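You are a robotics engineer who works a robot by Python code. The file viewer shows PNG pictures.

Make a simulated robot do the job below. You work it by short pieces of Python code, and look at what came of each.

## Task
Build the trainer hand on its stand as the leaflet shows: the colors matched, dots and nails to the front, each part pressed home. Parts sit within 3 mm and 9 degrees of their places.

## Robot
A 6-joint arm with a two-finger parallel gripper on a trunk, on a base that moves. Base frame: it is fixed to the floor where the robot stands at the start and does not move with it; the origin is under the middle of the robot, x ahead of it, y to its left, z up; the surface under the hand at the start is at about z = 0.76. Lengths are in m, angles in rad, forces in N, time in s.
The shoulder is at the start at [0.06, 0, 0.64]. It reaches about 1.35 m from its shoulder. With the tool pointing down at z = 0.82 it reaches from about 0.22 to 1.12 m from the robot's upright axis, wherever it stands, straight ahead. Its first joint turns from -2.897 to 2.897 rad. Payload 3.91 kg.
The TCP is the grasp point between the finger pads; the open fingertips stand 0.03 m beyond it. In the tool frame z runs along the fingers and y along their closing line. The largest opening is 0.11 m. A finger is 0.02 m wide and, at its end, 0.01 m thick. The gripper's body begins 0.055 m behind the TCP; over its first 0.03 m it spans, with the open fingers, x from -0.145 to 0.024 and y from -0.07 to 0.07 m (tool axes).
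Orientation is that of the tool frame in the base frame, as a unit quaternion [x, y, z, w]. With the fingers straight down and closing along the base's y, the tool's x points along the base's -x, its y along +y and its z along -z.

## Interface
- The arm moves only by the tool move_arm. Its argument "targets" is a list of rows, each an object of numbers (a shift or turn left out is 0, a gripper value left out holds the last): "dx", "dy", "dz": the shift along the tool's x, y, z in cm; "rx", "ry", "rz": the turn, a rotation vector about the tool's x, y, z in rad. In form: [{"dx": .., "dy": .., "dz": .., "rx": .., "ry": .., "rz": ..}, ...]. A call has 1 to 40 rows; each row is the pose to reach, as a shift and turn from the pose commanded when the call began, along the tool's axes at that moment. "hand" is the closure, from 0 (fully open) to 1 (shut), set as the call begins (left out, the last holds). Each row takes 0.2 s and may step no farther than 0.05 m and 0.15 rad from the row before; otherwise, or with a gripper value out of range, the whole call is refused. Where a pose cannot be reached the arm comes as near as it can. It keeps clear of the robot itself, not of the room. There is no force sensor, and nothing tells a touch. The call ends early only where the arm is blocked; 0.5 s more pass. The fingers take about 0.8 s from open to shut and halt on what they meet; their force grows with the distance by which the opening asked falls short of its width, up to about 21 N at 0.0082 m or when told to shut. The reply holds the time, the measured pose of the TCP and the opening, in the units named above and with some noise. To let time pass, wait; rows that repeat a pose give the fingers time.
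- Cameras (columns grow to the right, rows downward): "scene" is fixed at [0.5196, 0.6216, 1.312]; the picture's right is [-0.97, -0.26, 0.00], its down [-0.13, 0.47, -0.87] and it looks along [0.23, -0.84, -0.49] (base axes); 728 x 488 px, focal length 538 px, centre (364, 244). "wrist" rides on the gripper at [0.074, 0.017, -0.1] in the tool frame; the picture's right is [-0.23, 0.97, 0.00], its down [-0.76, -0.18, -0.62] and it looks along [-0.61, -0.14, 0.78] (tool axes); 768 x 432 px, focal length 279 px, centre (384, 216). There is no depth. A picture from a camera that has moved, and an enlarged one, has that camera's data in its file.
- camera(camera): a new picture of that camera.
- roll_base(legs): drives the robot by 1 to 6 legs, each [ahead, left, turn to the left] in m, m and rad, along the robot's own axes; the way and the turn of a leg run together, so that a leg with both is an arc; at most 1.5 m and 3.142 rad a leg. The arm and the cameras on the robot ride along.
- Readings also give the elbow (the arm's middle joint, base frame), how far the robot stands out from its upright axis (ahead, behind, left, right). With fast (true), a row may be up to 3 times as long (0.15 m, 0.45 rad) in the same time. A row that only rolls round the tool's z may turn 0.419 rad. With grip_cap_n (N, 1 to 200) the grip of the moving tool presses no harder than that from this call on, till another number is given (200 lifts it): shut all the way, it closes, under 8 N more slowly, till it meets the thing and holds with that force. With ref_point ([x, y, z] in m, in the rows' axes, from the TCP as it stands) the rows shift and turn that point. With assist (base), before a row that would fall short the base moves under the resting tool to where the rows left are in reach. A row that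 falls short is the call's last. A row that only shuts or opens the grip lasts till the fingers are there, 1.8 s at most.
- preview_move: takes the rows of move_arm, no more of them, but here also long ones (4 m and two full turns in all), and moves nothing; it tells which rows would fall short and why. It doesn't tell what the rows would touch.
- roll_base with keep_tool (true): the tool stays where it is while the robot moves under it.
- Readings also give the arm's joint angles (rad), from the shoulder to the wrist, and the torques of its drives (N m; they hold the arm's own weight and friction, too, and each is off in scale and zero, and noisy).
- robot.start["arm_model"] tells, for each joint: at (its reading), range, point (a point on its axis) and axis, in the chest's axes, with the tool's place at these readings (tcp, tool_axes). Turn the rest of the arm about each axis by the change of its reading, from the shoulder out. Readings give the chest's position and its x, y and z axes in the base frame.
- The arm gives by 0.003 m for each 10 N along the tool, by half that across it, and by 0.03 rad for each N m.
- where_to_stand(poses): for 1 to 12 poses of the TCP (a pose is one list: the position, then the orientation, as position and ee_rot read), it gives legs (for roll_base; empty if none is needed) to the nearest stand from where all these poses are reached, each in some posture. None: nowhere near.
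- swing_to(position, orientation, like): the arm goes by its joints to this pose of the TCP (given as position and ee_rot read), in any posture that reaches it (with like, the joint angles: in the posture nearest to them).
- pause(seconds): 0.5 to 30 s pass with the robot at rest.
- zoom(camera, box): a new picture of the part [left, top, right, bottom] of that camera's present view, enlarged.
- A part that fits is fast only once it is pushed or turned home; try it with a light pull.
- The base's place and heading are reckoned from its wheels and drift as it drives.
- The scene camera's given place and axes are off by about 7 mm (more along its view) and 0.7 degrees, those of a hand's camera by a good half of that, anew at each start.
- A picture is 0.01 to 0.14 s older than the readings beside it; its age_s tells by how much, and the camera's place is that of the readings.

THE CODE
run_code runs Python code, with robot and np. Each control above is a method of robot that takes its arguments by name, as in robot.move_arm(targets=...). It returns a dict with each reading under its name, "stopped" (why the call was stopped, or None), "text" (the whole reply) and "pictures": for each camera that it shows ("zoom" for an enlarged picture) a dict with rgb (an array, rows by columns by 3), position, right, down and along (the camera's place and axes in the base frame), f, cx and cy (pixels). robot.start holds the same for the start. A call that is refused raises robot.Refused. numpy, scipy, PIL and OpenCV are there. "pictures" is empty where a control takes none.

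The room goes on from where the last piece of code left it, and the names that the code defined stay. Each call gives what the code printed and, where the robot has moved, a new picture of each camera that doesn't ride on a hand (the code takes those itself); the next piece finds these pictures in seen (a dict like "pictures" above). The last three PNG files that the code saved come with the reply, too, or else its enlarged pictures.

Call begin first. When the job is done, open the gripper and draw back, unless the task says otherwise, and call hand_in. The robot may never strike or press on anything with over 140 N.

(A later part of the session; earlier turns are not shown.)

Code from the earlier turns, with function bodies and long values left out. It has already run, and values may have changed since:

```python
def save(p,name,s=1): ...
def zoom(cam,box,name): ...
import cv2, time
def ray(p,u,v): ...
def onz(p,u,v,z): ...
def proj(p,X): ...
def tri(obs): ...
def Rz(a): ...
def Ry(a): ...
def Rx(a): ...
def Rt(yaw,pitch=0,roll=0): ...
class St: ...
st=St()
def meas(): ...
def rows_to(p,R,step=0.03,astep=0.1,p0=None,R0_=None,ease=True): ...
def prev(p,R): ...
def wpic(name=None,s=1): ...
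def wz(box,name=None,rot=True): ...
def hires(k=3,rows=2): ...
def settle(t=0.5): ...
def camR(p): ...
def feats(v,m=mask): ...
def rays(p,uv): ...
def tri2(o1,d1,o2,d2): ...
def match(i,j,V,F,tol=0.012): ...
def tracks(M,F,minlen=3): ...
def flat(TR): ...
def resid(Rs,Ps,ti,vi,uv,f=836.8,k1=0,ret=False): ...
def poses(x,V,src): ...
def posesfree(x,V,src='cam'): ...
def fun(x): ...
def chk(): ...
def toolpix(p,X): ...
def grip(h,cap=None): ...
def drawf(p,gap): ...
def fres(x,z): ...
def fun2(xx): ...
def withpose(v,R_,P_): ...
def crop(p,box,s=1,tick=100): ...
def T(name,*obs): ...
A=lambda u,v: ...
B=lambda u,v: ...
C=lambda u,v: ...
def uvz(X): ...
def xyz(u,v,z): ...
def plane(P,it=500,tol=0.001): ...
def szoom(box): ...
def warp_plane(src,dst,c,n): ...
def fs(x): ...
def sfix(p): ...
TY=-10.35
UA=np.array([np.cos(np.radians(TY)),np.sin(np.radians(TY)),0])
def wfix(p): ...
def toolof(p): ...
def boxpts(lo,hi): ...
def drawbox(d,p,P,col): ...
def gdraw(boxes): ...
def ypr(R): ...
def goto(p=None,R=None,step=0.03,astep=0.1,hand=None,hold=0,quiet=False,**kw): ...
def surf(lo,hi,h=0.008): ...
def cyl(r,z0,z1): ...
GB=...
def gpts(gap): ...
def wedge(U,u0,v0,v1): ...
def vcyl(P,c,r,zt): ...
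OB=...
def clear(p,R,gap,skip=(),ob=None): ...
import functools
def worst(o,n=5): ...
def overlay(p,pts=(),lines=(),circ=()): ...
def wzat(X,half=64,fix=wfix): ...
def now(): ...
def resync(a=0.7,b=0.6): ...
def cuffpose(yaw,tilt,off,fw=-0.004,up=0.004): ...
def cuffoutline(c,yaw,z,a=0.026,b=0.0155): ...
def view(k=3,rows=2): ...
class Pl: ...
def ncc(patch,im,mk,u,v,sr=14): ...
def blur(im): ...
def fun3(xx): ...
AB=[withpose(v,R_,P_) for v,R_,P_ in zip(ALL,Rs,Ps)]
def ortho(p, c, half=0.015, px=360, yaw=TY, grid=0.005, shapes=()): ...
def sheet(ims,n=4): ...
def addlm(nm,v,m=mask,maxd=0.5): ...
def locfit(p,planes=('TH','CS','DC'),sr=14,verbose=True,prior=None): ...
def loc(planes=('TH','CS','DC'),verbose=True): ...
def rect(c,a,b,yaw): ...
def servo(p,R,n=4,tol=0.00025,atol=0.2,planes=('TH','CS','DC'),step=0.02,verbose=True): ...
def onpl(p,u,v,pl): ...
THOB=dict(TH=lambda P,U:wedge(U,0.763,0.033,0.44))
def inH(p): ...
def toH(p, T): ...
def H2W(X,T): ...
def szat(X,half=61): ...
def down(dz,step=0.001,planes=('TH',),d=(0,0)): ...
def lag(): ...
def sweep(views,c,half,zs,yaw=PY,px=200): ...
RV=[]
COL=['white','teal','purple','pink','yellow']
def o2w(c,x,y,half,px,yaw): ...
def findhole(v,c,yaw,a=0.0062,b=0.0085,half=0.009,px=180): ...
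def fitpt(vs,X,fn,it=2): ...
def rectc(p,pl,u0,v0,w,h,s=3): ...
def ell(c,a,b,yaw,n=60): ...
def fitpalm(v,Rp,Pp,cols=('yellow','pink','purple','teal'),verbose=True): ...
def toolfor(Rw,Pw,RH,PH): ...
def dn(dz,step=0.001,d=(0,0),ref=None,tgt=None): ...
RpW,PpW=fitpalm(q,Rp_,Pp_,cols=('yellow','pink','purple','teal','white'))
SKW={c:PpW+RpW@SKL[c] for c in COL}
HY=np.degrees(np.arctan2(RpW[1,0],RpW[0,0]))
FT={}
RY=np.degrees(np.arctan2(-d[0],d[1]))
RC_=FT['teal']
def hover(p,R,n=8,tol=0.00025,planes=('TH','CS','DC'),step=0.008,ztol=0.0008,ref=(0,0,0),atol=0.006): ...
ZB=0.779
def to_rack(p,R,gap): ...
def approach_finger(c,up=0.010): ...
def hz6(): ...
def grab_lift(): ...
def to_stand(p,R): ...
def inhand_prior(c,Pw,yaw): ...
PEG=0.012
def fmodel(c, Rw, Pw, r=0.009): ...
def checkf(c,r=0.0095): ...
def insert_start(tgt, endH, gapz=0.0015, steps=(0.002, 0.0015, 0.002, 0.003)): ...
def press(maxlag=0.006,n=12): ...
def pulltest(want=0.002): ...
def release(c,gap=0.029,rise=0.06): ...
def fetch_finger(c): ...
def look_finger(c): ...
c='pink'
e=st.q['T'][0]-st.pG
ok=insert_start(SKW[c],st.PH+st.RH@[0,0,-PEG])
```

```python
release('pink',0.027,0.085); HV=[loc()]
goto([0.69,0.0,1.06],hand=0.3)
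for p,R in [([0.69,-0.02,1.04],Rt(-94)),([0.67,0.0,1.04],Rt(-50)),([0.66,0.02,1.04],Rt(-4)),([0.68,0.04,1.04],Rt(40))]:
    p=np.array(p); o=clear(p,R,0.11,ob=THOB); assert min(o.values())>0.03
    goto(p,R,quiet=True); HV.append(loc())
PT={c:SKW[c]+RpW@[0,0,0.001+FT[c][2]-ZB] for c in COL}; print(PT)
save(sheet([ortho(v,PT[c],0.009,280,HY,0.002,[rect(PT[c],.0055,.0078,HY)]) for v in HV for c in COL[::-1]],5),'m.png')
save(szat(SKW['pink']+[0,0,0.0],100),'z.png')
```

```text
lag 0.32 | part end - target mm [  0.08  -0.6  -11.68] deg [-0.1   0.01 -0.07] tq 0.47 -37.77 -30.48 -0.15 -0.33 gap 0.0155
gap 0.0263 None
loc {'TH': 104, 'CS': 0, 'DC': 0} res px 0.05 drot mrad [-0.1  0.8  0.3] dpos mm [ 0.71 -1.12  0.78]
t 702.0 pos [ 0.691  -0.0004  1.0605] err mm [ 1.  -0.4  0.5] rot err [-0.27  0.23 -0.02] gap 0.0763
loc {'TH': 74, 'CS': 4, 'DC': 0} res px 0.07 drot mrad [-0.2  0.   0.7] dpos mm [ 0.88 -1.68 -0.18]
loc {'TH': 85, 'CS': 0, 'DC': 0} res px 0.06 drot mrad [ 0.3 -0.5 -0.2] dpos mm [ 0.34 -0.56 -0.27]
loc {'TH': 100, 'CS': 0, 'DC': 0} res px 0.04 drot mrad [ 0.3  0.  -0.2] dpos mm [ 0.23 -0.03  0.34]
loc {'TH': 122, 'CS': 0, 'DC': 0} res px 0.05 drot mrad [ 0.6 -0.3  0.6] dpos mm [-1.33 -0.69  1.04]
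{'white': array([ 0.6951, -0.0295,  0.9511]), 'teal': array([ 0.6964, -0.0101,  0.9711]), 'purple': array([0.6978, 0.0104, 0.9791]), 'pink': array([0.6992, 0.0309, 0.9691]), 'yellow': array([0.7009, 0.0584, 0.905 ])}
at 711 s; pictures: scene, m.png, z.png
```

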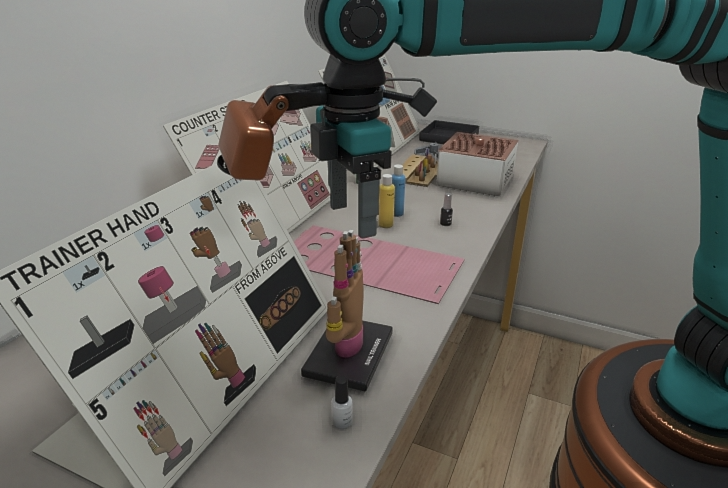

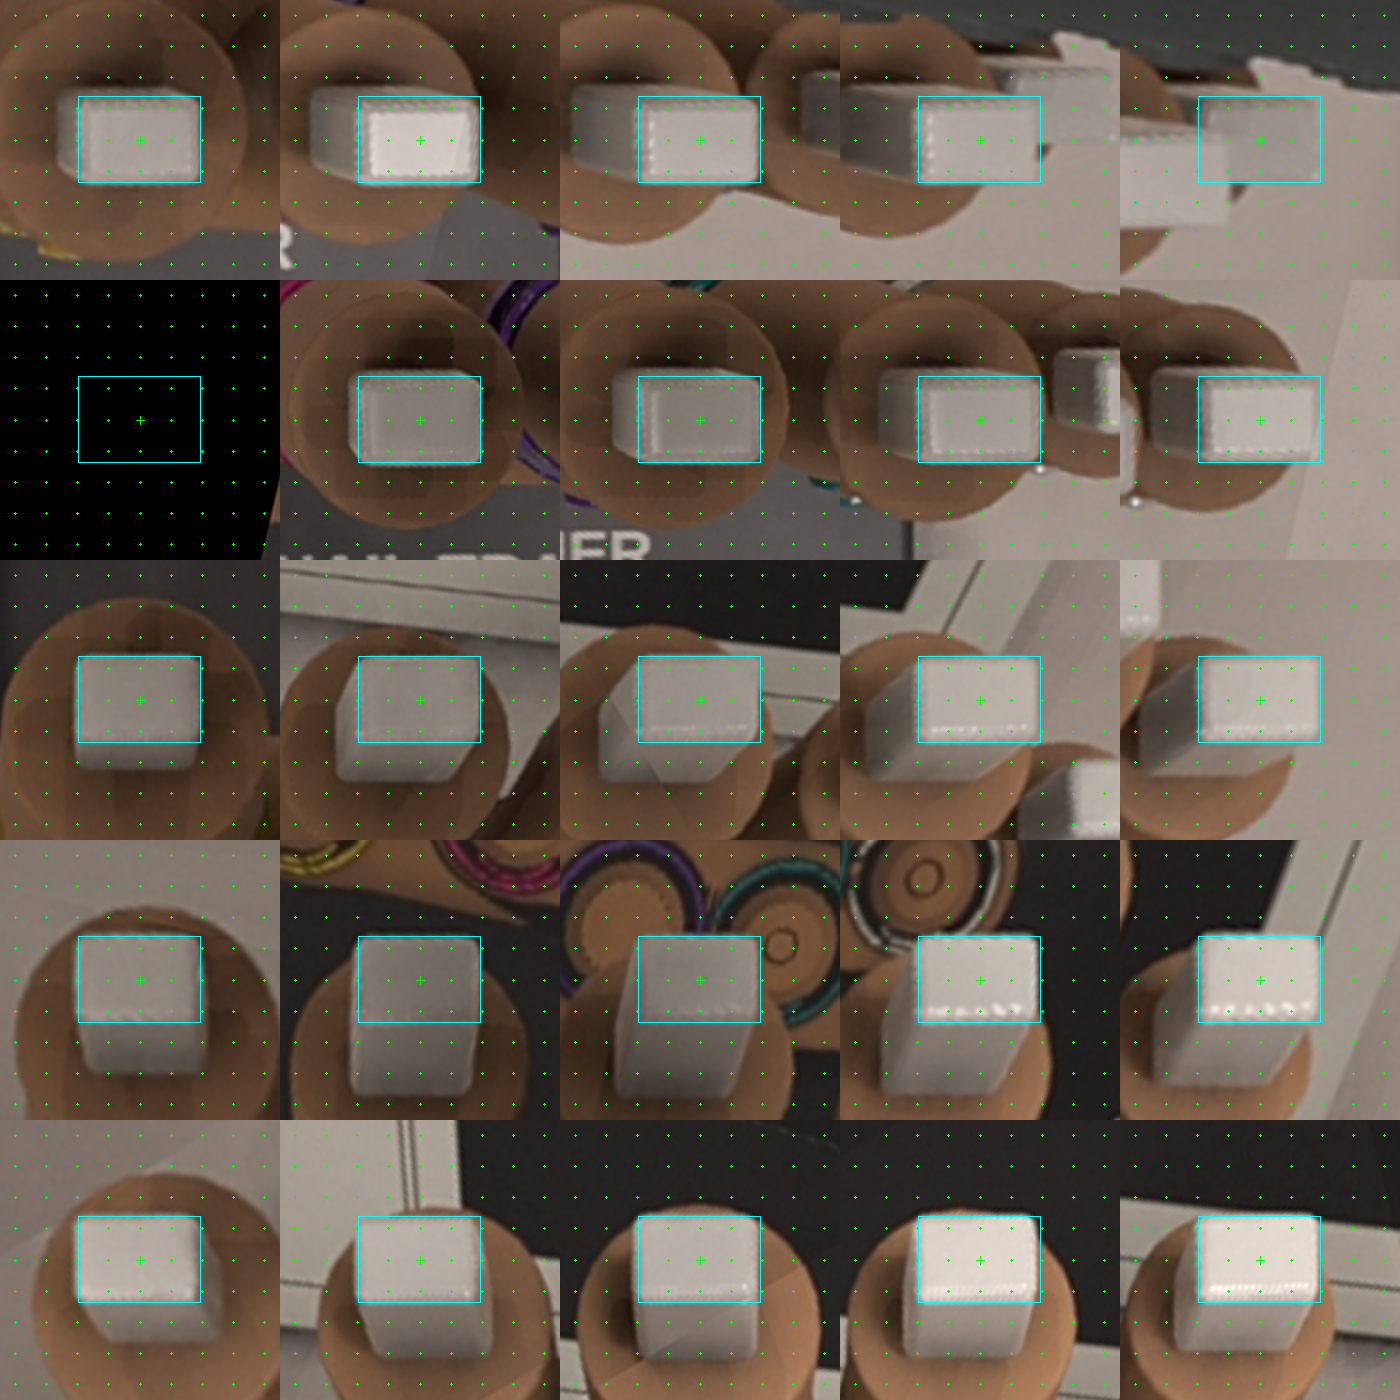

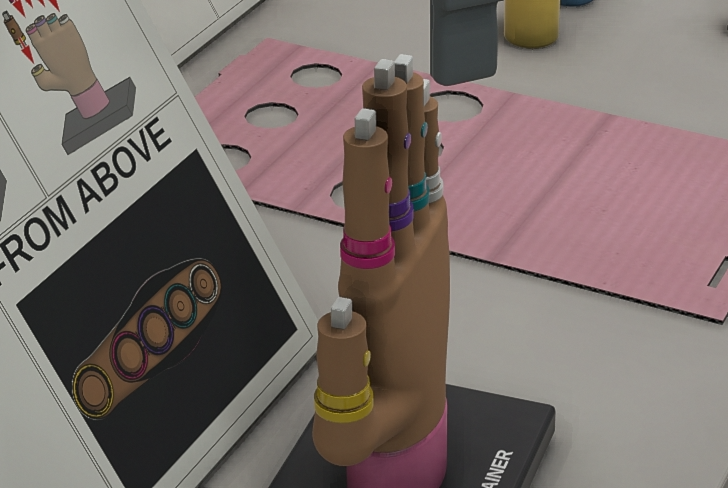

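```python
goto([0.68,0.0,1.07],Rt(-10),quiet=True); goto([0.70,-0.45,1.04],Rt(-50),step=0.04,hand=0,quiet=True); settle(); resync()
c0=np.r_[(RC_-0.025*UA)[:2],0.785]
TP={c:o2w(c0,x,y,0.095,700,RY) for c,(x,y) in dict(teal=(90,468),pink=(207,390),yellow=(320,437),white=(482,467),purple=(572,403)).items()}
OB.pop('palm'); OB.pop('rack')
def boxd(U,lo,hi):
    d=np.maximum(lo-U,U-hi); return np.linalg.norm(np.maximum(d,0),axis=1)+np.minimum(d.max(1),0)
DCc=T('dust corner',(RV[1],(990-768)*3,79*3),(RV[3],(925-768)*3,(336-288)*3)); DCd=T('dust corner2',(RV[1],(1080-768)*3,251*3),(RV[2],220*3,(469-288)*3))
DK=T('knob',(RV[1],(950-768)*3,210*3),(RV[0],281*3,272*3)); print(uvz(np.array([DCc,DCd,DK])))
```

```text
dust corner [ 0.6978 -0.7282  1.01  ] [[-256.3, 488.0], [840.6, 360.9]]
dust corner2 [ 0.634  -0.8652  0.8651] [[0.0, 0.0], [0.0, -0.1]]
knob [ 0.5633 -0.7714  0.8731] [[-0.2, 0.3], [0.2, -0.2]]
[[ 0.8173 -0.591   1.01  ]
 [ 0.7791 -0.7373  0.8651]
 [ 0.6928 -0.6577  0.8731]]
at 718 s; pictures: scene
```

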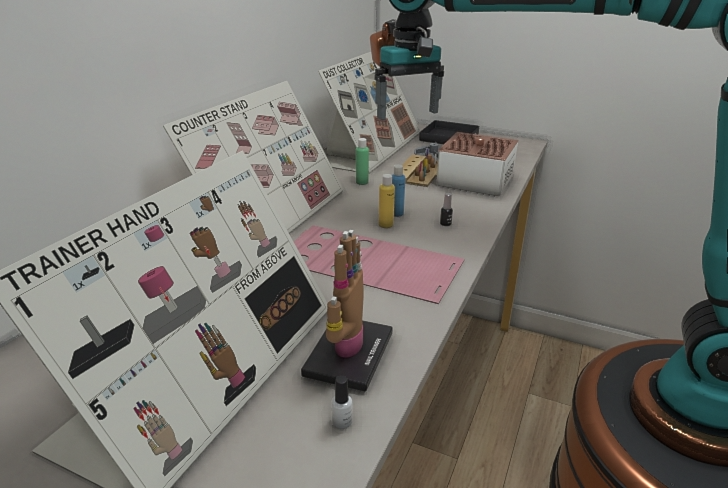

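```python
DCc=T('dust corner',(RV[1],(990-768)*3,79*3),(RV[0],329*3,188*3),(RV[6],489*3,(982-864)*3)); print(uvz(DCc))
OB['dust']=lambda P,U:np.minimum(boxd(U,np.array([0.61,-0.74,0.7]),np.array([0.780,-0.572,0.866])),vcyl(P,DK,0.012,0.882))
OB['bottles']=lambda P,U:np.minimum(vcyl(P,np.array([0.7244,-0.5275]),.018,.878),vcyl(P,np.array([0.7416,-0.4621]),.018,.878))
TV=[]
def tipviews():
    q=loc(('DC','CS')); zs={}
    for c in COL:
        u,v=proj(q,TP[c])/3
        if 20<u<748 and 12<v<250:
            u=min(max(u,64),704); v=min(max(v,36),396); z=wz([u-64,v-36,u+64,v+36]); zs[c]=withpose(z,camR(q),q['position'])
    TV.append((q,zs))
for p,R in [([0.715,-0.79,0.92],Rt(-97)),([0.715,-0.85,0.92],Rt(-97)),([0.73,-0.80,0.92],Rt(-50)),([0.72,-0.79,0.92],Rt(-7)),([0.765,-0.80,0.93],Rt(-7)),([0.72,-0.77,0.92],Rt(45)),([0.72,-0.77,0.92],Rt(83))]:
    p=np.array(p); o=clear(p,R,0.11); print(worst(o,2)); assert min(o.values())>0.02
    if not TV: goto(p+[0,0,0.08],R,quiet=True)
    goto(p,R,quiet=True); tipviews()
def cropat(z,X,w=150,h=200):
    u,v=proj(z,X); return cv2.getRectSubPix(z['rgb'],(2*w,2*h),(float(u),float(v)))
blank=np.zeros((220,300,3),np.uint8)
save(sheet([cv2.resize(cropat(zs[c],TP[c],150,110),(300,220)) if c in zs else blank for q,zs in TV for c in ['teal','pink','yellow','white','purple']],5),'m.png')
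```

```text
dust corner [ 0.6611 -0.7034  0.8592] [[-7.6, 1.8], [-0.0, -1.3], [-6.0, -1.3]]
[ 0.7767 -0.5732  0.8592]
[('fing-dust', 24), ('body-dust', 109)]
loc {'DC': 56, 'CS': 0} res px 0.10 drot mrad [-0.5  0.1 -0.3] dpos mm [ 1.36 -1.79  0.02]
[('fing-dust', 26), ('fing-DC', 102)]
loc {'DC': 43, 'CS': 0} res px 0.08 drot mrad [-0.8  0.2  0.1] dpos mm [ 0.92 -2.91 -0.31]
[('fing-dust', 41), ('cop-DC', 73)]
loc {'DC': 16, 'CS': 0} res px 0.05 drot mrad [-0.3  0.1  0.2] dpos mm [ 0.52 -0.96 -0.88]
[('fing-dust', 61), ('cop-DC', 76)]
loc {'DC': 32, 'CS': 10} res px 0.03 drot mrad [-0.2  0.1  1.7] dpos mm [-0.37 -0.68 -0.35]
[('cop-DC', 42), ('fing-bottle', 80)]
loc {'DC': 77, 'CS': 19} res px 0.05 drot mrad [ 1.9 -0.2  0.2] dpos mm [-0.57 -0.33  0.07]
[('fing-dust', 25), ('cop-bottle', 97)]
loc {'DC': 59, 'CS': 0} res px 0.06 drot mrad [-0.  -0.   0.5] dpos mm [-0.69 -0.73  0.17]
[('fing-dust', 24), ('fing-bottle', 98)]
loc {'DC': 61, 'CS': 0} res px 0.08 drot mrad [-1.1 -0.8 -0.3] dpos mm [-0.94 -1.5   0.05]
at 736 s; pictures: scene, m.png
```

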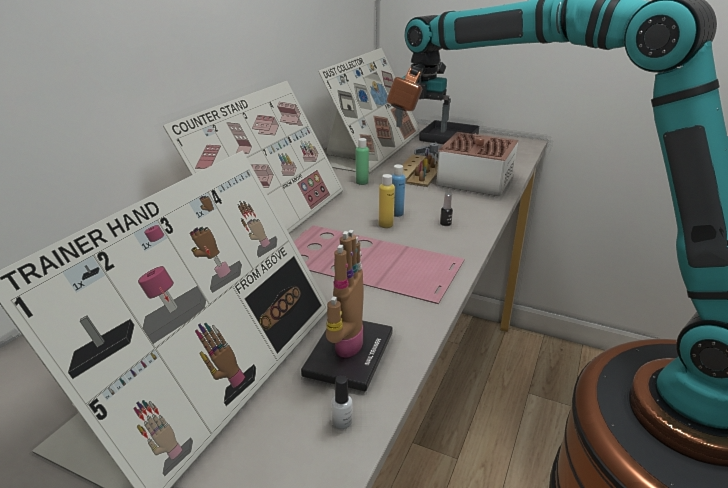

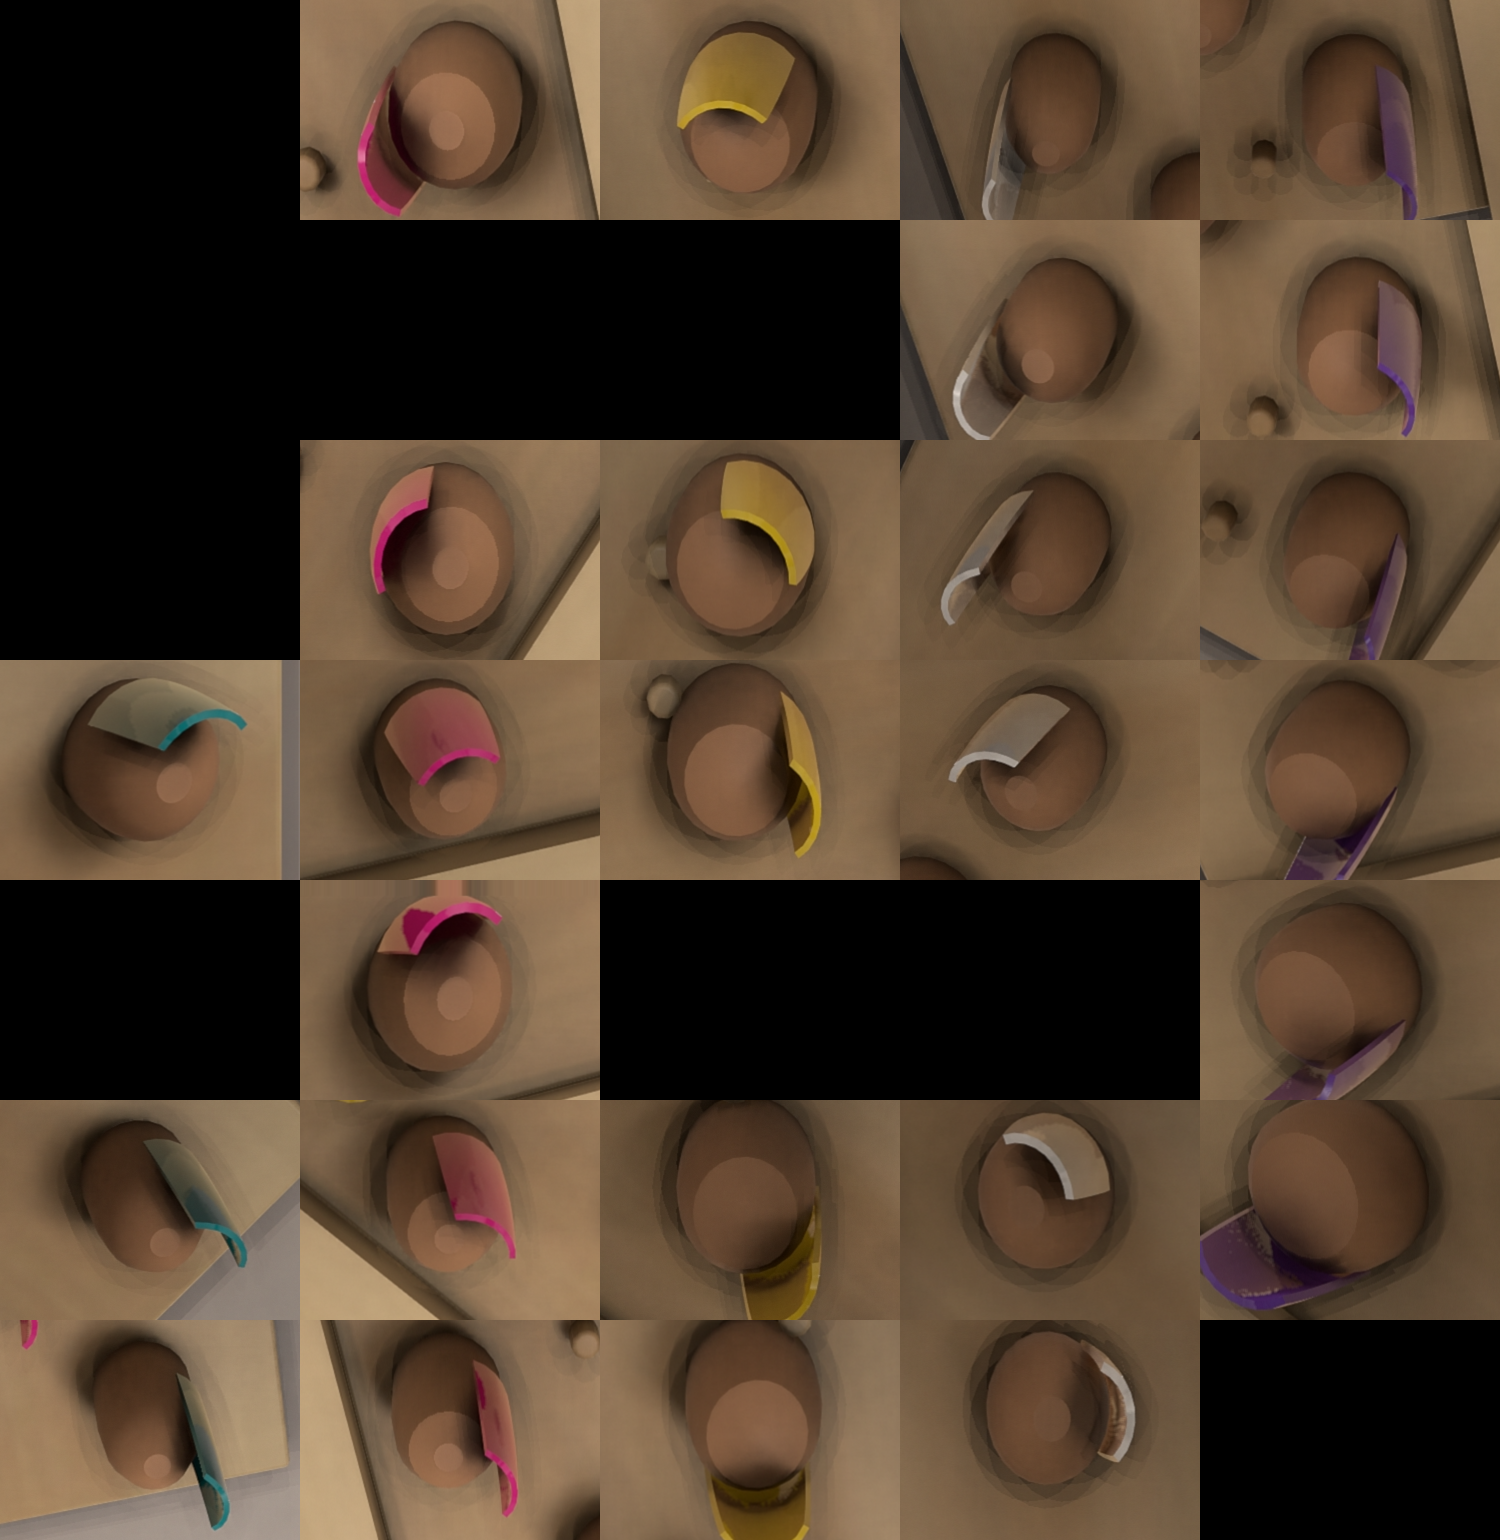

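```python
tord=['teal','pink','yellow','white','purple']
def cell(c,row,x,y):
    z=TV[row][1][c]; u,v=proj(z,TP[c]); j=tord.index(c); return (z,u+(x-300*j)-150+.5,v+(y-220*row)-110+.5)
NA={}
NA['teal']=(T('tealA',cell('teal',3,162,748),cell('teal',5,196,1224),cell('teal',6,203,1477)),T('tealB',cell('teal',3,245,726),cell('teal',5,242,1266),cell('teal',6,216,1528)))
NA['pink']=(T('pinkA',cell('pink',2,382,592),cell('pink',3,421,783),cell('pink',4,414,951),cell('pink',5,456,1215),cell('pink',6,486,1454)),T('pinkB',cell('pink',2,429,502),cell('pink',3,498,759),cell('pink',4,500,919),cell('pink',5,513,1258),cell('pink',6,506,1515)))
NA['yellow']=(T('yelA',cell('yellow',0,680,127),cell('yellow',2,722,514),cell('yellow',3,792,765)),T('yelB',cell('yellow',0,766,121),cell('yellow',2,794,584),cell('yellow',3,798,854)))
NA['white']=(T('whA',cell('white',2,952,623),cell('white',3,952,780),cell('white',5,1004,1139),cell('white',6,1101,1363)),T('whB',cell('white',2,980,571),cell('white',3,1017,764),cell('white',5,1070,1199),cell('white',6,1117,1460)))
NA['purple']=(T('puA',cell('purple',1,1379,368),cell('purple',0,1403,184),cell('purple',4,1330,1073)),None)
def tv(c): return [zs[c] for q,zs in TV if c in zs]
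rows=[]
for c in tord:
    vs=tv(c); vs=[vs[i] for i in np.linspace(0,len(vs)-1,min(4,len(vs))).round().astype(int)]
    ims=[ortho(v,np.r_[TP[c][:2],NA[c][0][2]],0.016,320,RY,0.002) for v in vs]
    rows+=ims+[np.zeros_like(ims[0])]*(4-len(ims))
save(sheet(rows,4),'m.png')
```

```text
tealA [ 0.6943 -0.7185  0.8091] [[1.2, 0.9], [-0.5, 0.4], [1.1, -1.1]]
tealB [ 0.6949 -0.7103  0.8101] [[-1.0, 0.0], [0.8, -1.1], [-1.1, 1.1]]
pinkA [ 0.711  -0.7544  0.81  ] [[-0.8, -1.2], [0.4, 1.1], [0.3, 1.2], [-0.2, 0.8], [1.2, -1.4]]
pinkB [ 0.7116 -0.7453  0.8096] [[-2.3, -1.2], [0.4, 0.6], [0.6, 1.9], [0.1, -1.3], [-0.9, 0.7]]
yelA [ 0.6969 -0.7717  0.81  ] [[0.5, 1.3], [0.9, 0.2], [0.8, -1.3]]
yelB [ 0.7067 -0.7746  0.8091] [[-0.5, -0.6], [-0.1, -0.6], [-0.9, 1.0]]
whA [ 0.6808 -0.8258  0.8093] [[0.7, 0.2], [0.5, 0.4], [-1.2, -2.1], [0.9, 1.3]]
whB [ 0.6818 -0.8178  0.8099] [[-0.8, -0.8], [0.5, 0.7], [-0.5, -0.4], [-0.3, 0.0]]
puA [ 0.7081 -0.8458  0.8125] [[3.6, 1.6], [-11.3, -2.9], [0.5, 12.1]]
at 736 s; pictures: m.png
```

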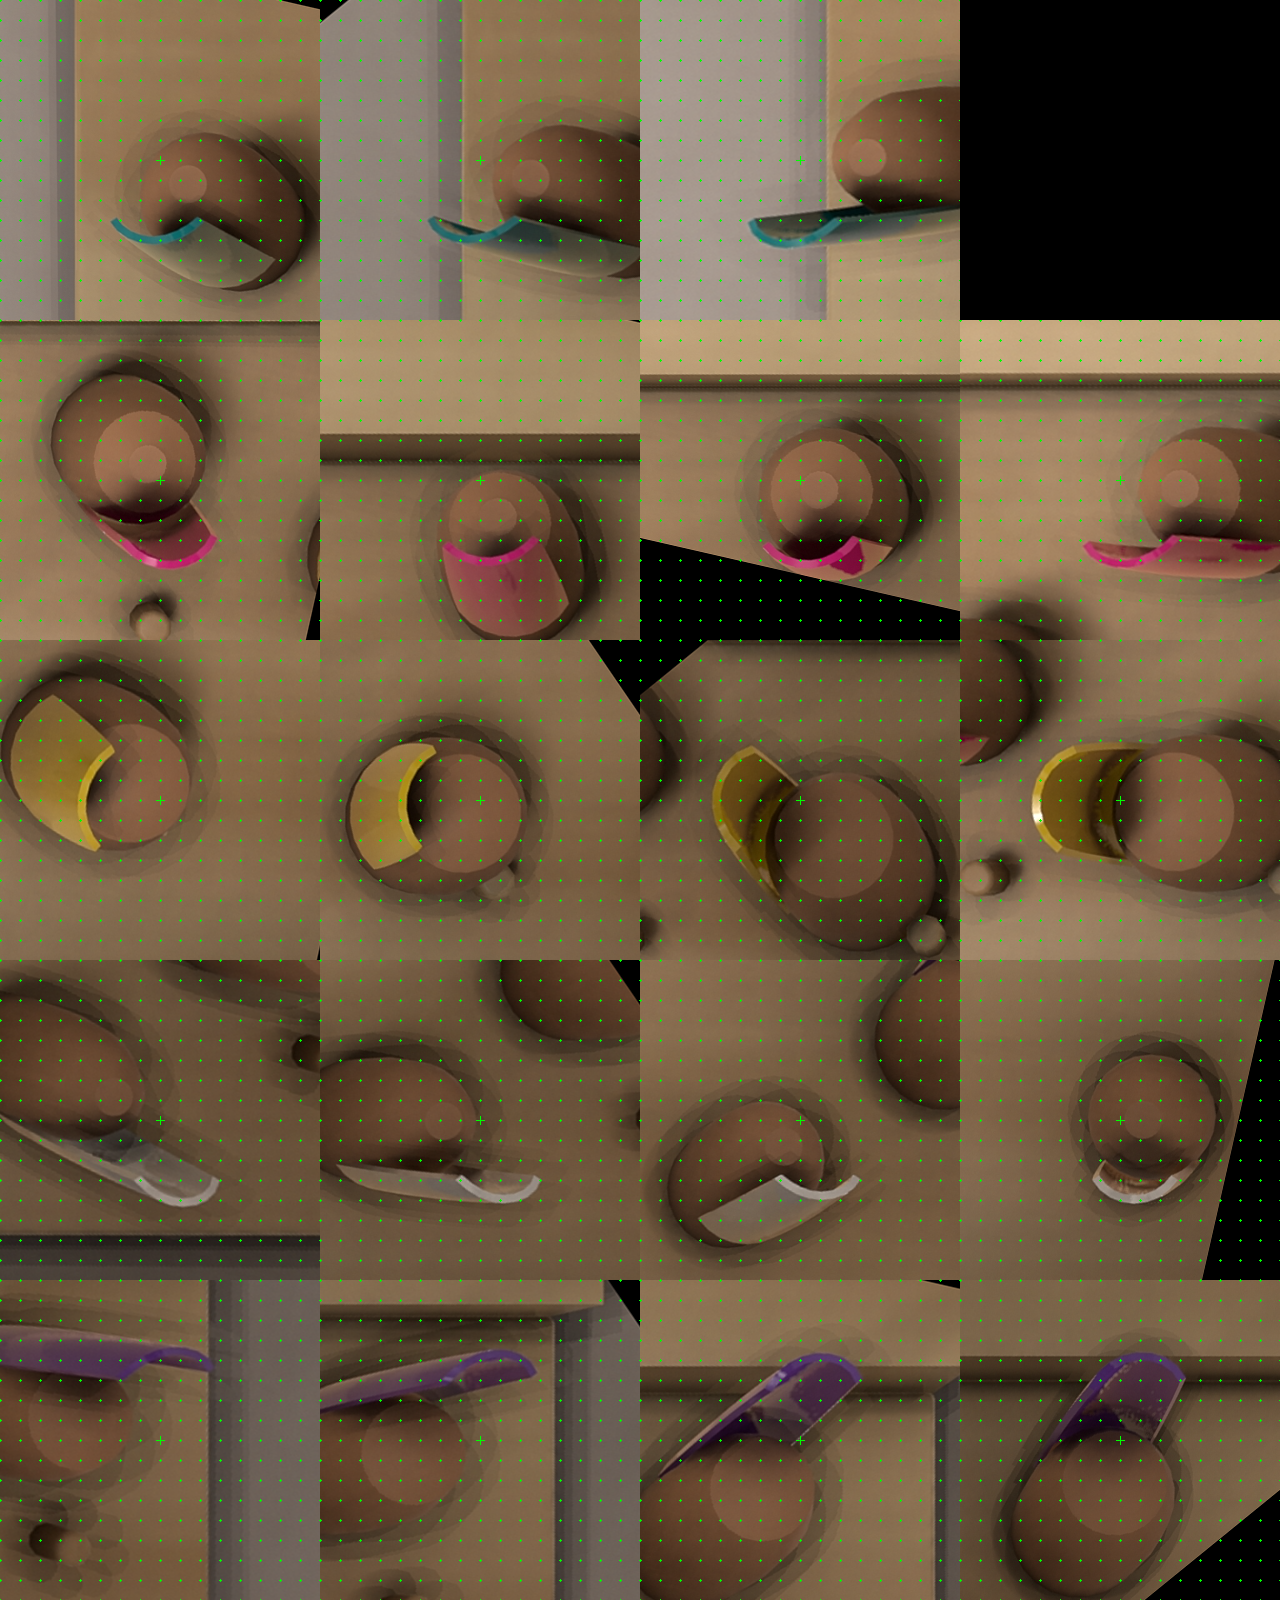

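```python
caps=dict(teal=[(187,183),(210,179),(227,157)],pink=[(147,143),(178,197),(179,170),(220,169)],yellow=[(130,143),(144,172),(194,198),(216,171)],white=[(115,137),(124,161),(141,181),(184,160)],purple=[(78,150),(93,172),(122,209),(158,200)])
AX={}
for c in tord:
    vs=tv(c); vs=[vs[i] for i in np.linspace(0,len(vs)-1,min(4,len(vs))).round().astype(int)]; c_=np.r_[TP[c][:2],NA[c][0][2]]
    AX[c]=T(c,*[(v,*proj(v,o2w(c_,x,y,0.016,320,RY))) for v,(x,y) in zip(vs,caps[c])])
TYAW=dict(teal=RY+0.5,pink=RY+3.5,yellow=RY-98.2,white=RY+0.5,purple=RY+180)
TR_=dict(teal=0.0073,pink=0.0077,yellow=0.0086,white=0.007,purple=0.0079)
ZT=0.7695
def tipmodel(c,Rw,Pw):   # Pw: centre of the tip's foot
    f=lambda pts:[Pw+Rw@np.array(x) for x in pts]; r=TR_[c]
    arc=[[-(r+0.0008)*np.cos(a),(r+0.0008)*np.sin(a)*0.8,0.040] for a in np.linspace(-0.75,0.75,12)]
    return [f(ell([0,0,0],r,r,0)),f(arc),f(ell([0,0,AX[c][2]-ZT],.002,.002,0,20)),f([[0,0,0],[0,0,0.04],[-0.012,0,0.04]])]
rows=[]
for c in tord:
    vs=tv(c); vs=[vs[i] for i in np.linspace(0,len(vs)-1,min(4,len(vs))).round().astype(int)]
    ims=[cropat(dict(v,rgb=overlay(v,lines=tipmodel(c,Rz(TYAW[c]),np.r_[AX[c][:2],ZT]))),np.r_[AX[c][:2],0.79],160,150) for v in vs]
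    rows+=ims+[np.zeros_like(ims[0])]*(4-len(ims))
save(sheet(rows,4),'m.png')
sz=szat(np.r_[AX['yellow'][:2],0.79],36); save(overlay(sz,lines=sum([tipmodel(c,Rz(TYAW[c]),np.r_[AX[c][:2],ZT]) for c in tord],[])),'z.png',1.5)
```

```text
teal [ 0.7007 -0.7152  0.7966] [[0.2, -0.2], [-0.5, -0.4], [0.0, 0.4]]
pink [ 0.7177 -0.7502  0.7962] [[-1.0, 0.4], [0.5, -0.3], [0.1, 0.9], [-0.5, -0.4]]
yellow [ 0.6999 -0.7798  0.7942] [[0.4, 1.3], [0.6, -2.0], [-1.0, -0.9], [-0.1, 1.0]]
white [ 0.687  -0.8224  0.7969] [[0.5, 0.3], [0.9, 0.3], [-2.5, -2.5], [-1.0, 2.9]]
purple [ 0.7006 -0.8498  0.7952] [[5.5, 2.1], [-2.9, -0.6], [0.7, -0.4], [6.1, 0.2]]
at 736 s; pictures: m.png, z.png
```

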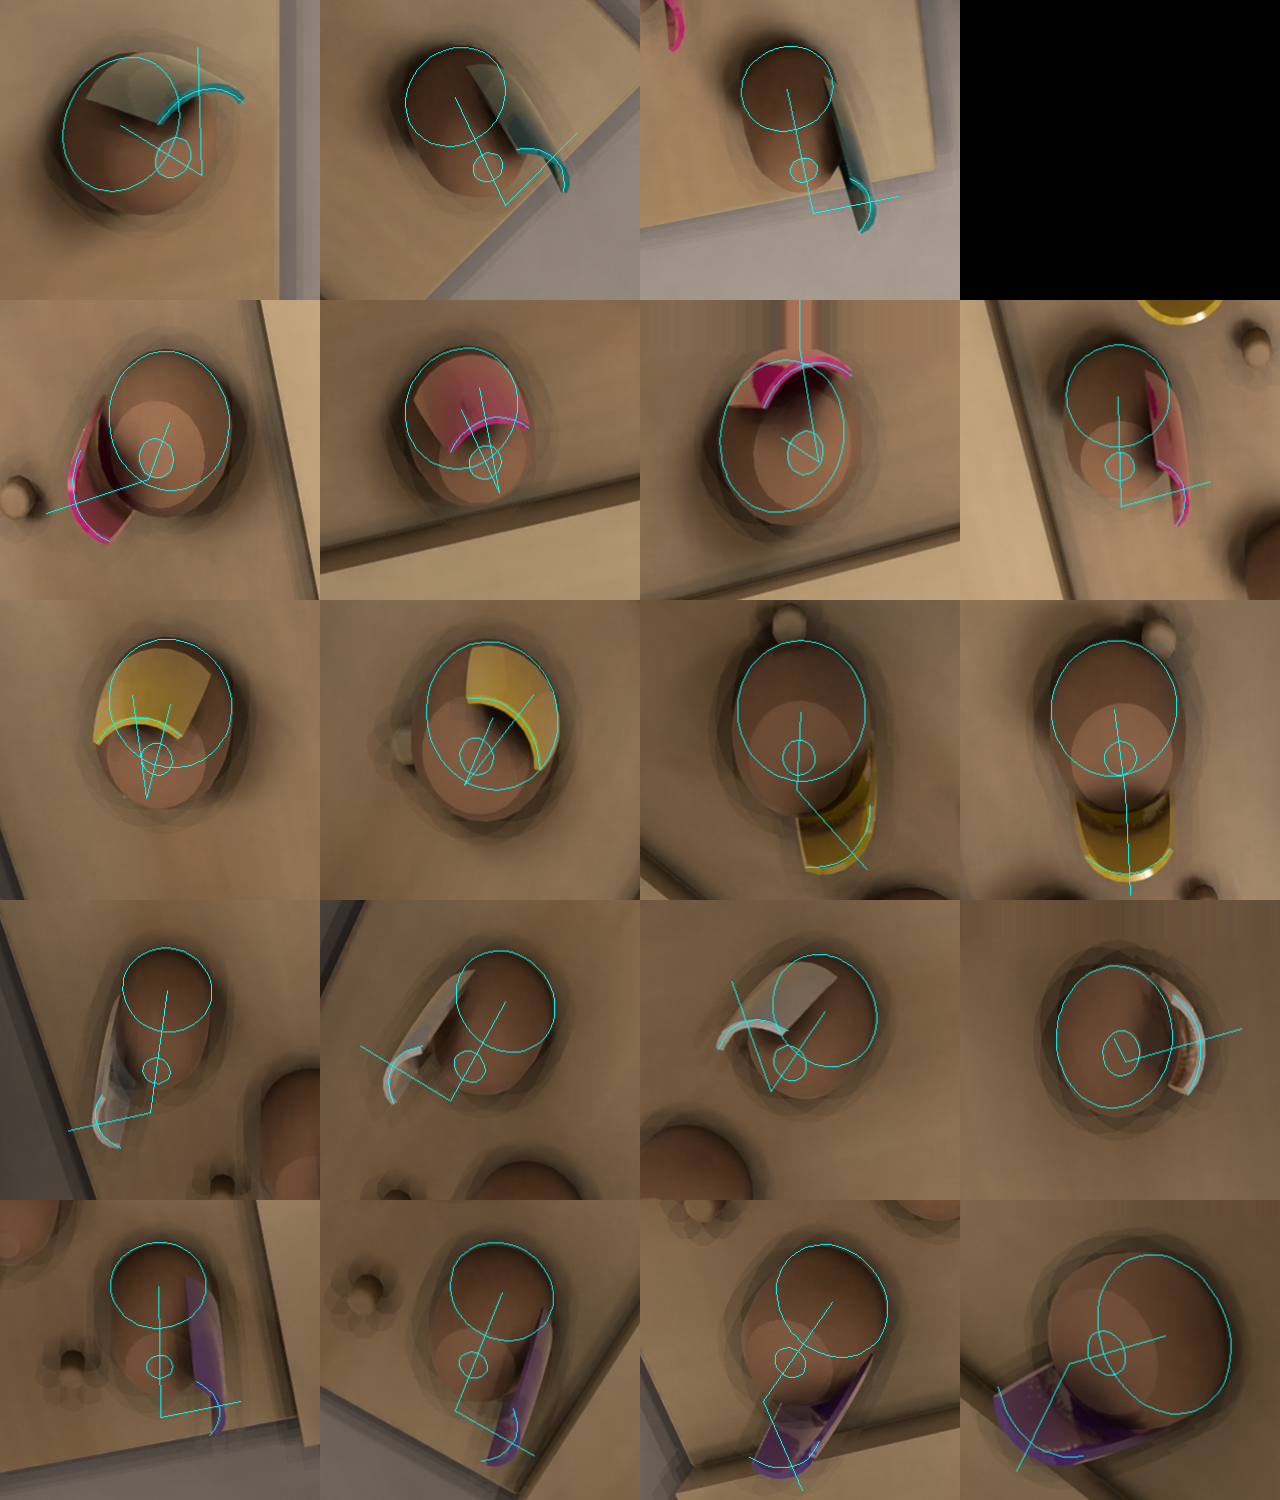

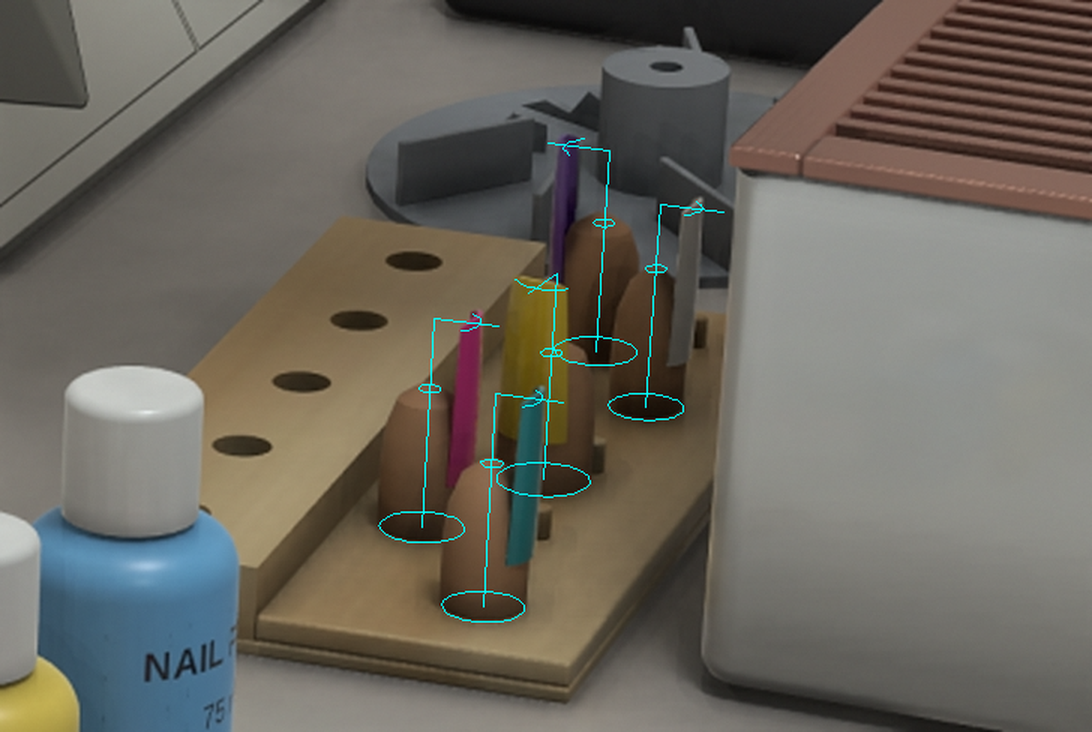

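```python
vs=[RV[0],RV[1],RV[2],AB[4],AB[5],AB[6]]
print(sweep(vs,xyz(0.762,-0.66,0.86),0.02,np.arange(0.85,0.875,0.0004),TY))
print(sweep([RV[1],AB[4],AB[5],AB[6],AB[3]],xyz(0.765,-0.585,0.86),0.012,np.arange(0.85,0.875,0.0004),TY))
save(sheet([ortho(v,xyz(0.74,-0.655,0.864),0.10,500,TY,0.01) for v in(RV[1],AB[6],AB[3])],3),'m.png')
def tipob(names): return {n:(lambda P,U,n=n:np.minimum(vcyl(P,AX[n],TR_[n],0.797),np.minimum.reduce([vcyl(P,AX[n]+Rz(TYAW[n])@[-(TR_[n]+.0003)*np.cos(a),TR_[n]*np.sin(a),0],0.001,0.811) for a in(-.65,-.3,0,.3,.65)]))) for n in names}
def step_ob(P,U): 
    Q=(P-FT['teal'])@Rz(RY); return boxd(np.c_[Q[:,:2],P[:,2]],np.array([-0.021,-0.092,0.7]),np.array([0.021,0.092,0.7795]))
def tipgrasp(c,flip,h=0.786,dx=0):
    yaw=TYAW[c]-90+180*flip; yaw=(yaw+180)%360-180; R=Rt(yaw)
    return np.r_[AX[c][:2],h+0.03]+Rz(TYAW[c])@[-0.0005,0,0]-R[:,1]*0.0006+Rz(yaw)[:,0]*dx,R
left=['yellow','white','teal','purple','pink']
def surf_f(gap):
    f=np.vstack([surf((-.01,gap/2,0),(.01,gap/2+.01,.03),.002),surf((-.011,gap/2,-.055),(.011,gap/2+.015,0),.004)]); return dict(GB,fing=np.vstack([f,f*[1,-1,1]]))
gpts_c=functools.lru_cache(None)(surf_f)
for c in list(left):
    left.remove(c)
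    for flip in(0,1):
        p,R=tipgrasp(c,flip); print(c,flip,np.round(ypr(R)[0]),worst(clear(p,R,2*TR_[c]+0.008,ob=dict(OB,step=step_ob,**tipob(left))),4))
```

```text
(np.float64(0.8619999999999987), np.float32(0.69189876))
(np.float64(0.8619999999999987), np.float32(0.7836087))
yellow 0 164.0 [('cop-dust', -11), ('fing-pink', 2), ('box-dust', 5), ('fing-white', 15)]
yellow 1 -16.0 [('fing-pink', 3), ('fing-white', 14), ('fing-step', 17), ('body-dust', 20)]
white 0 -97.0 [('body-dust', 5), ('fing-purple', 8), ('fing-dust', 16), ('fing-step', 17)]
white 1 83.0 [('body-dust', 5), ('cop-dust', 5), ('fing-purple', 8), ('fing-step', 16)]
teal 0 -97.0 [('body-dust', 5), ('cop-dust', 5), ('fing-dust', 10), ('box-dust', 14)]
teal 1 83.0 [('body-dust', 5), ('fing-dust', 11), ('fing-pink', 15), ('fing-step', 16)]
purple 0 83.0 [('fing-step', 7), ('body-dust', 8), ('cop-dust', 11), ('fing-table', 26)]
purple 1 -97.0 [('fing-step', 7), ('body-dust', 7), ('fing-table', 26), ('fing-dust', 34)]
pink 0 -94.0 [('body-dust', 5), ('fing-step', 7), ('cop-dust', 25), ('fing-table', 26)]
pink 1 86.0 [('body-dust', 6), ('fing-step', 7), ('fing-table', 26), ('box-dust', 32)]
at 736 s; pictures: m.png
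```

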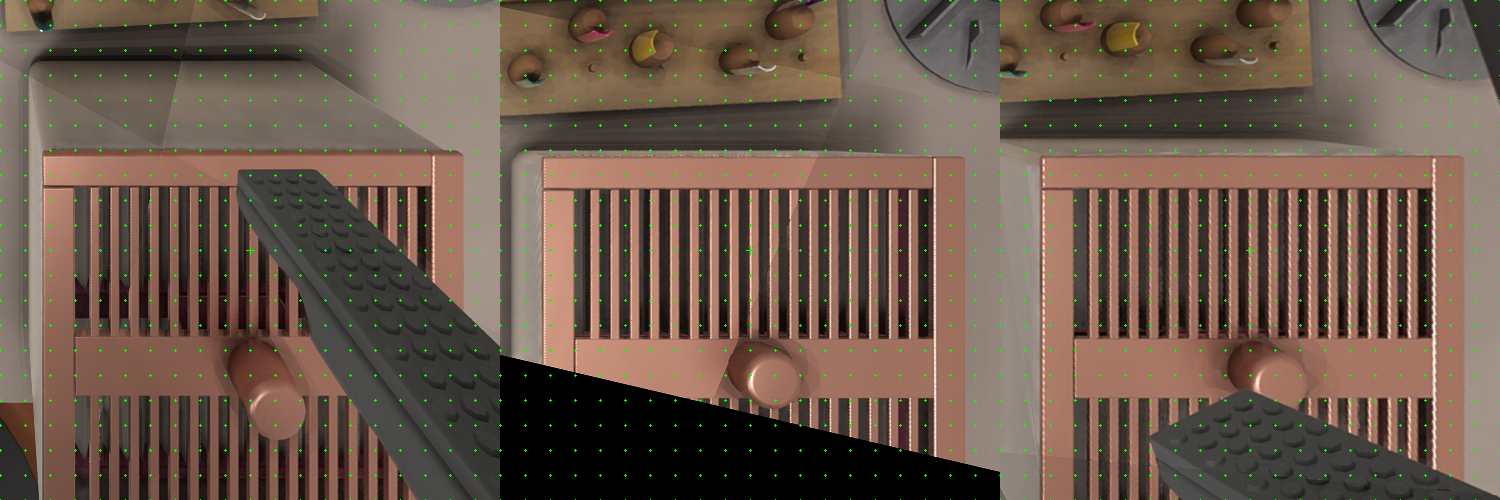

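```python
OB['dust']=lambda P,U:np.minimum(boxd(U,np.array([0.61,-0.74,0.7]),np.array([0.780,-0.570,0.864])),vcyl(P,DK,0.014,0.885))
left=['yellow','white','teal','purple','pink']
def above_tip(c,flip,h,gap,dx=0):
    p,R=tipgrasp(c,flip,h,dx); st.pG,st.RG=p,R
    print(worst(clear(p,R,gap,ob=dict(OB,step=step_ob,**tipob([n for n in left if n!=c]))),4))
    goto(np.r_[p[:2],0.93],R,hand=1-gap/0.11,quiet=True); settle(); resync(0.8,0.7)
    hover(np.r_[p[:2],0.846],R,n=6,tol=0.0005,step=0.015)
def tipcheck(c,name='m.png'):
    z=withpose(wz([290,110,482,218]),camR(st.q),st.q['position']); a=overlay(z,lines=sum([tipmodel(n,Rz(TYAW[n]),np.r_[AX[n][:2],ZT]) for n in left],[]))
    sz=szat(np.r_[AX[c][:2],0.80],36); save(np.hstack([a,cv2.resize(sz['rgb'],(644,432))]),name); print('gap',st.r['finger_gap'])
c='yellow'; goto([0.72,-0.77,0.95],Rt(10),quiet=True)
above_tip(c,1,0.783,0.025,-0.001); tipcheck(c)
```

```text
[('fing-pink', 2), ('fing-white', 13), ('fing-step', 17), ('body-dust', 19)]
loc failed {'TH': 0, 'CS': 0, 'DC': 0}
loc failed {'TH': 0, 'CS': 0, 'DC': 0}
loc failed {'TH': 0, 'CS': 0, 'DC': 0}
loc failed {'TH': 0, 'CS': 0, 'DC': 0}
loc failed {'TH': 0, 'CS': 0, 'DC': 0}
loc failed {'TH': 0, 'CS': 0, 'DC': 0}
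loc failed {'TH': 0, 'CS': 0, 'DC': 0}
loc failed {'TH': 0, 'CS': 0, 'DC': 0}
loc failed {'TH': 0, 'CS': 0, 'DC': 0}
loc failed {'TH': 0, 'CS': 0, 'DC': 0}
loc failed {'TH': 0, 'CS': 0, 'DC': 0}
loc failed {'TH': 0, 'CS': 0, 'DC': 0}
hover 6 tries, last [[-0.05, -2.04, 1.26], [-1.52, 0.49, 0.94]] deg [-0.08 -0.01  0.26]
gap 0.0248
at 749 s; pictures: scene, m.png
```

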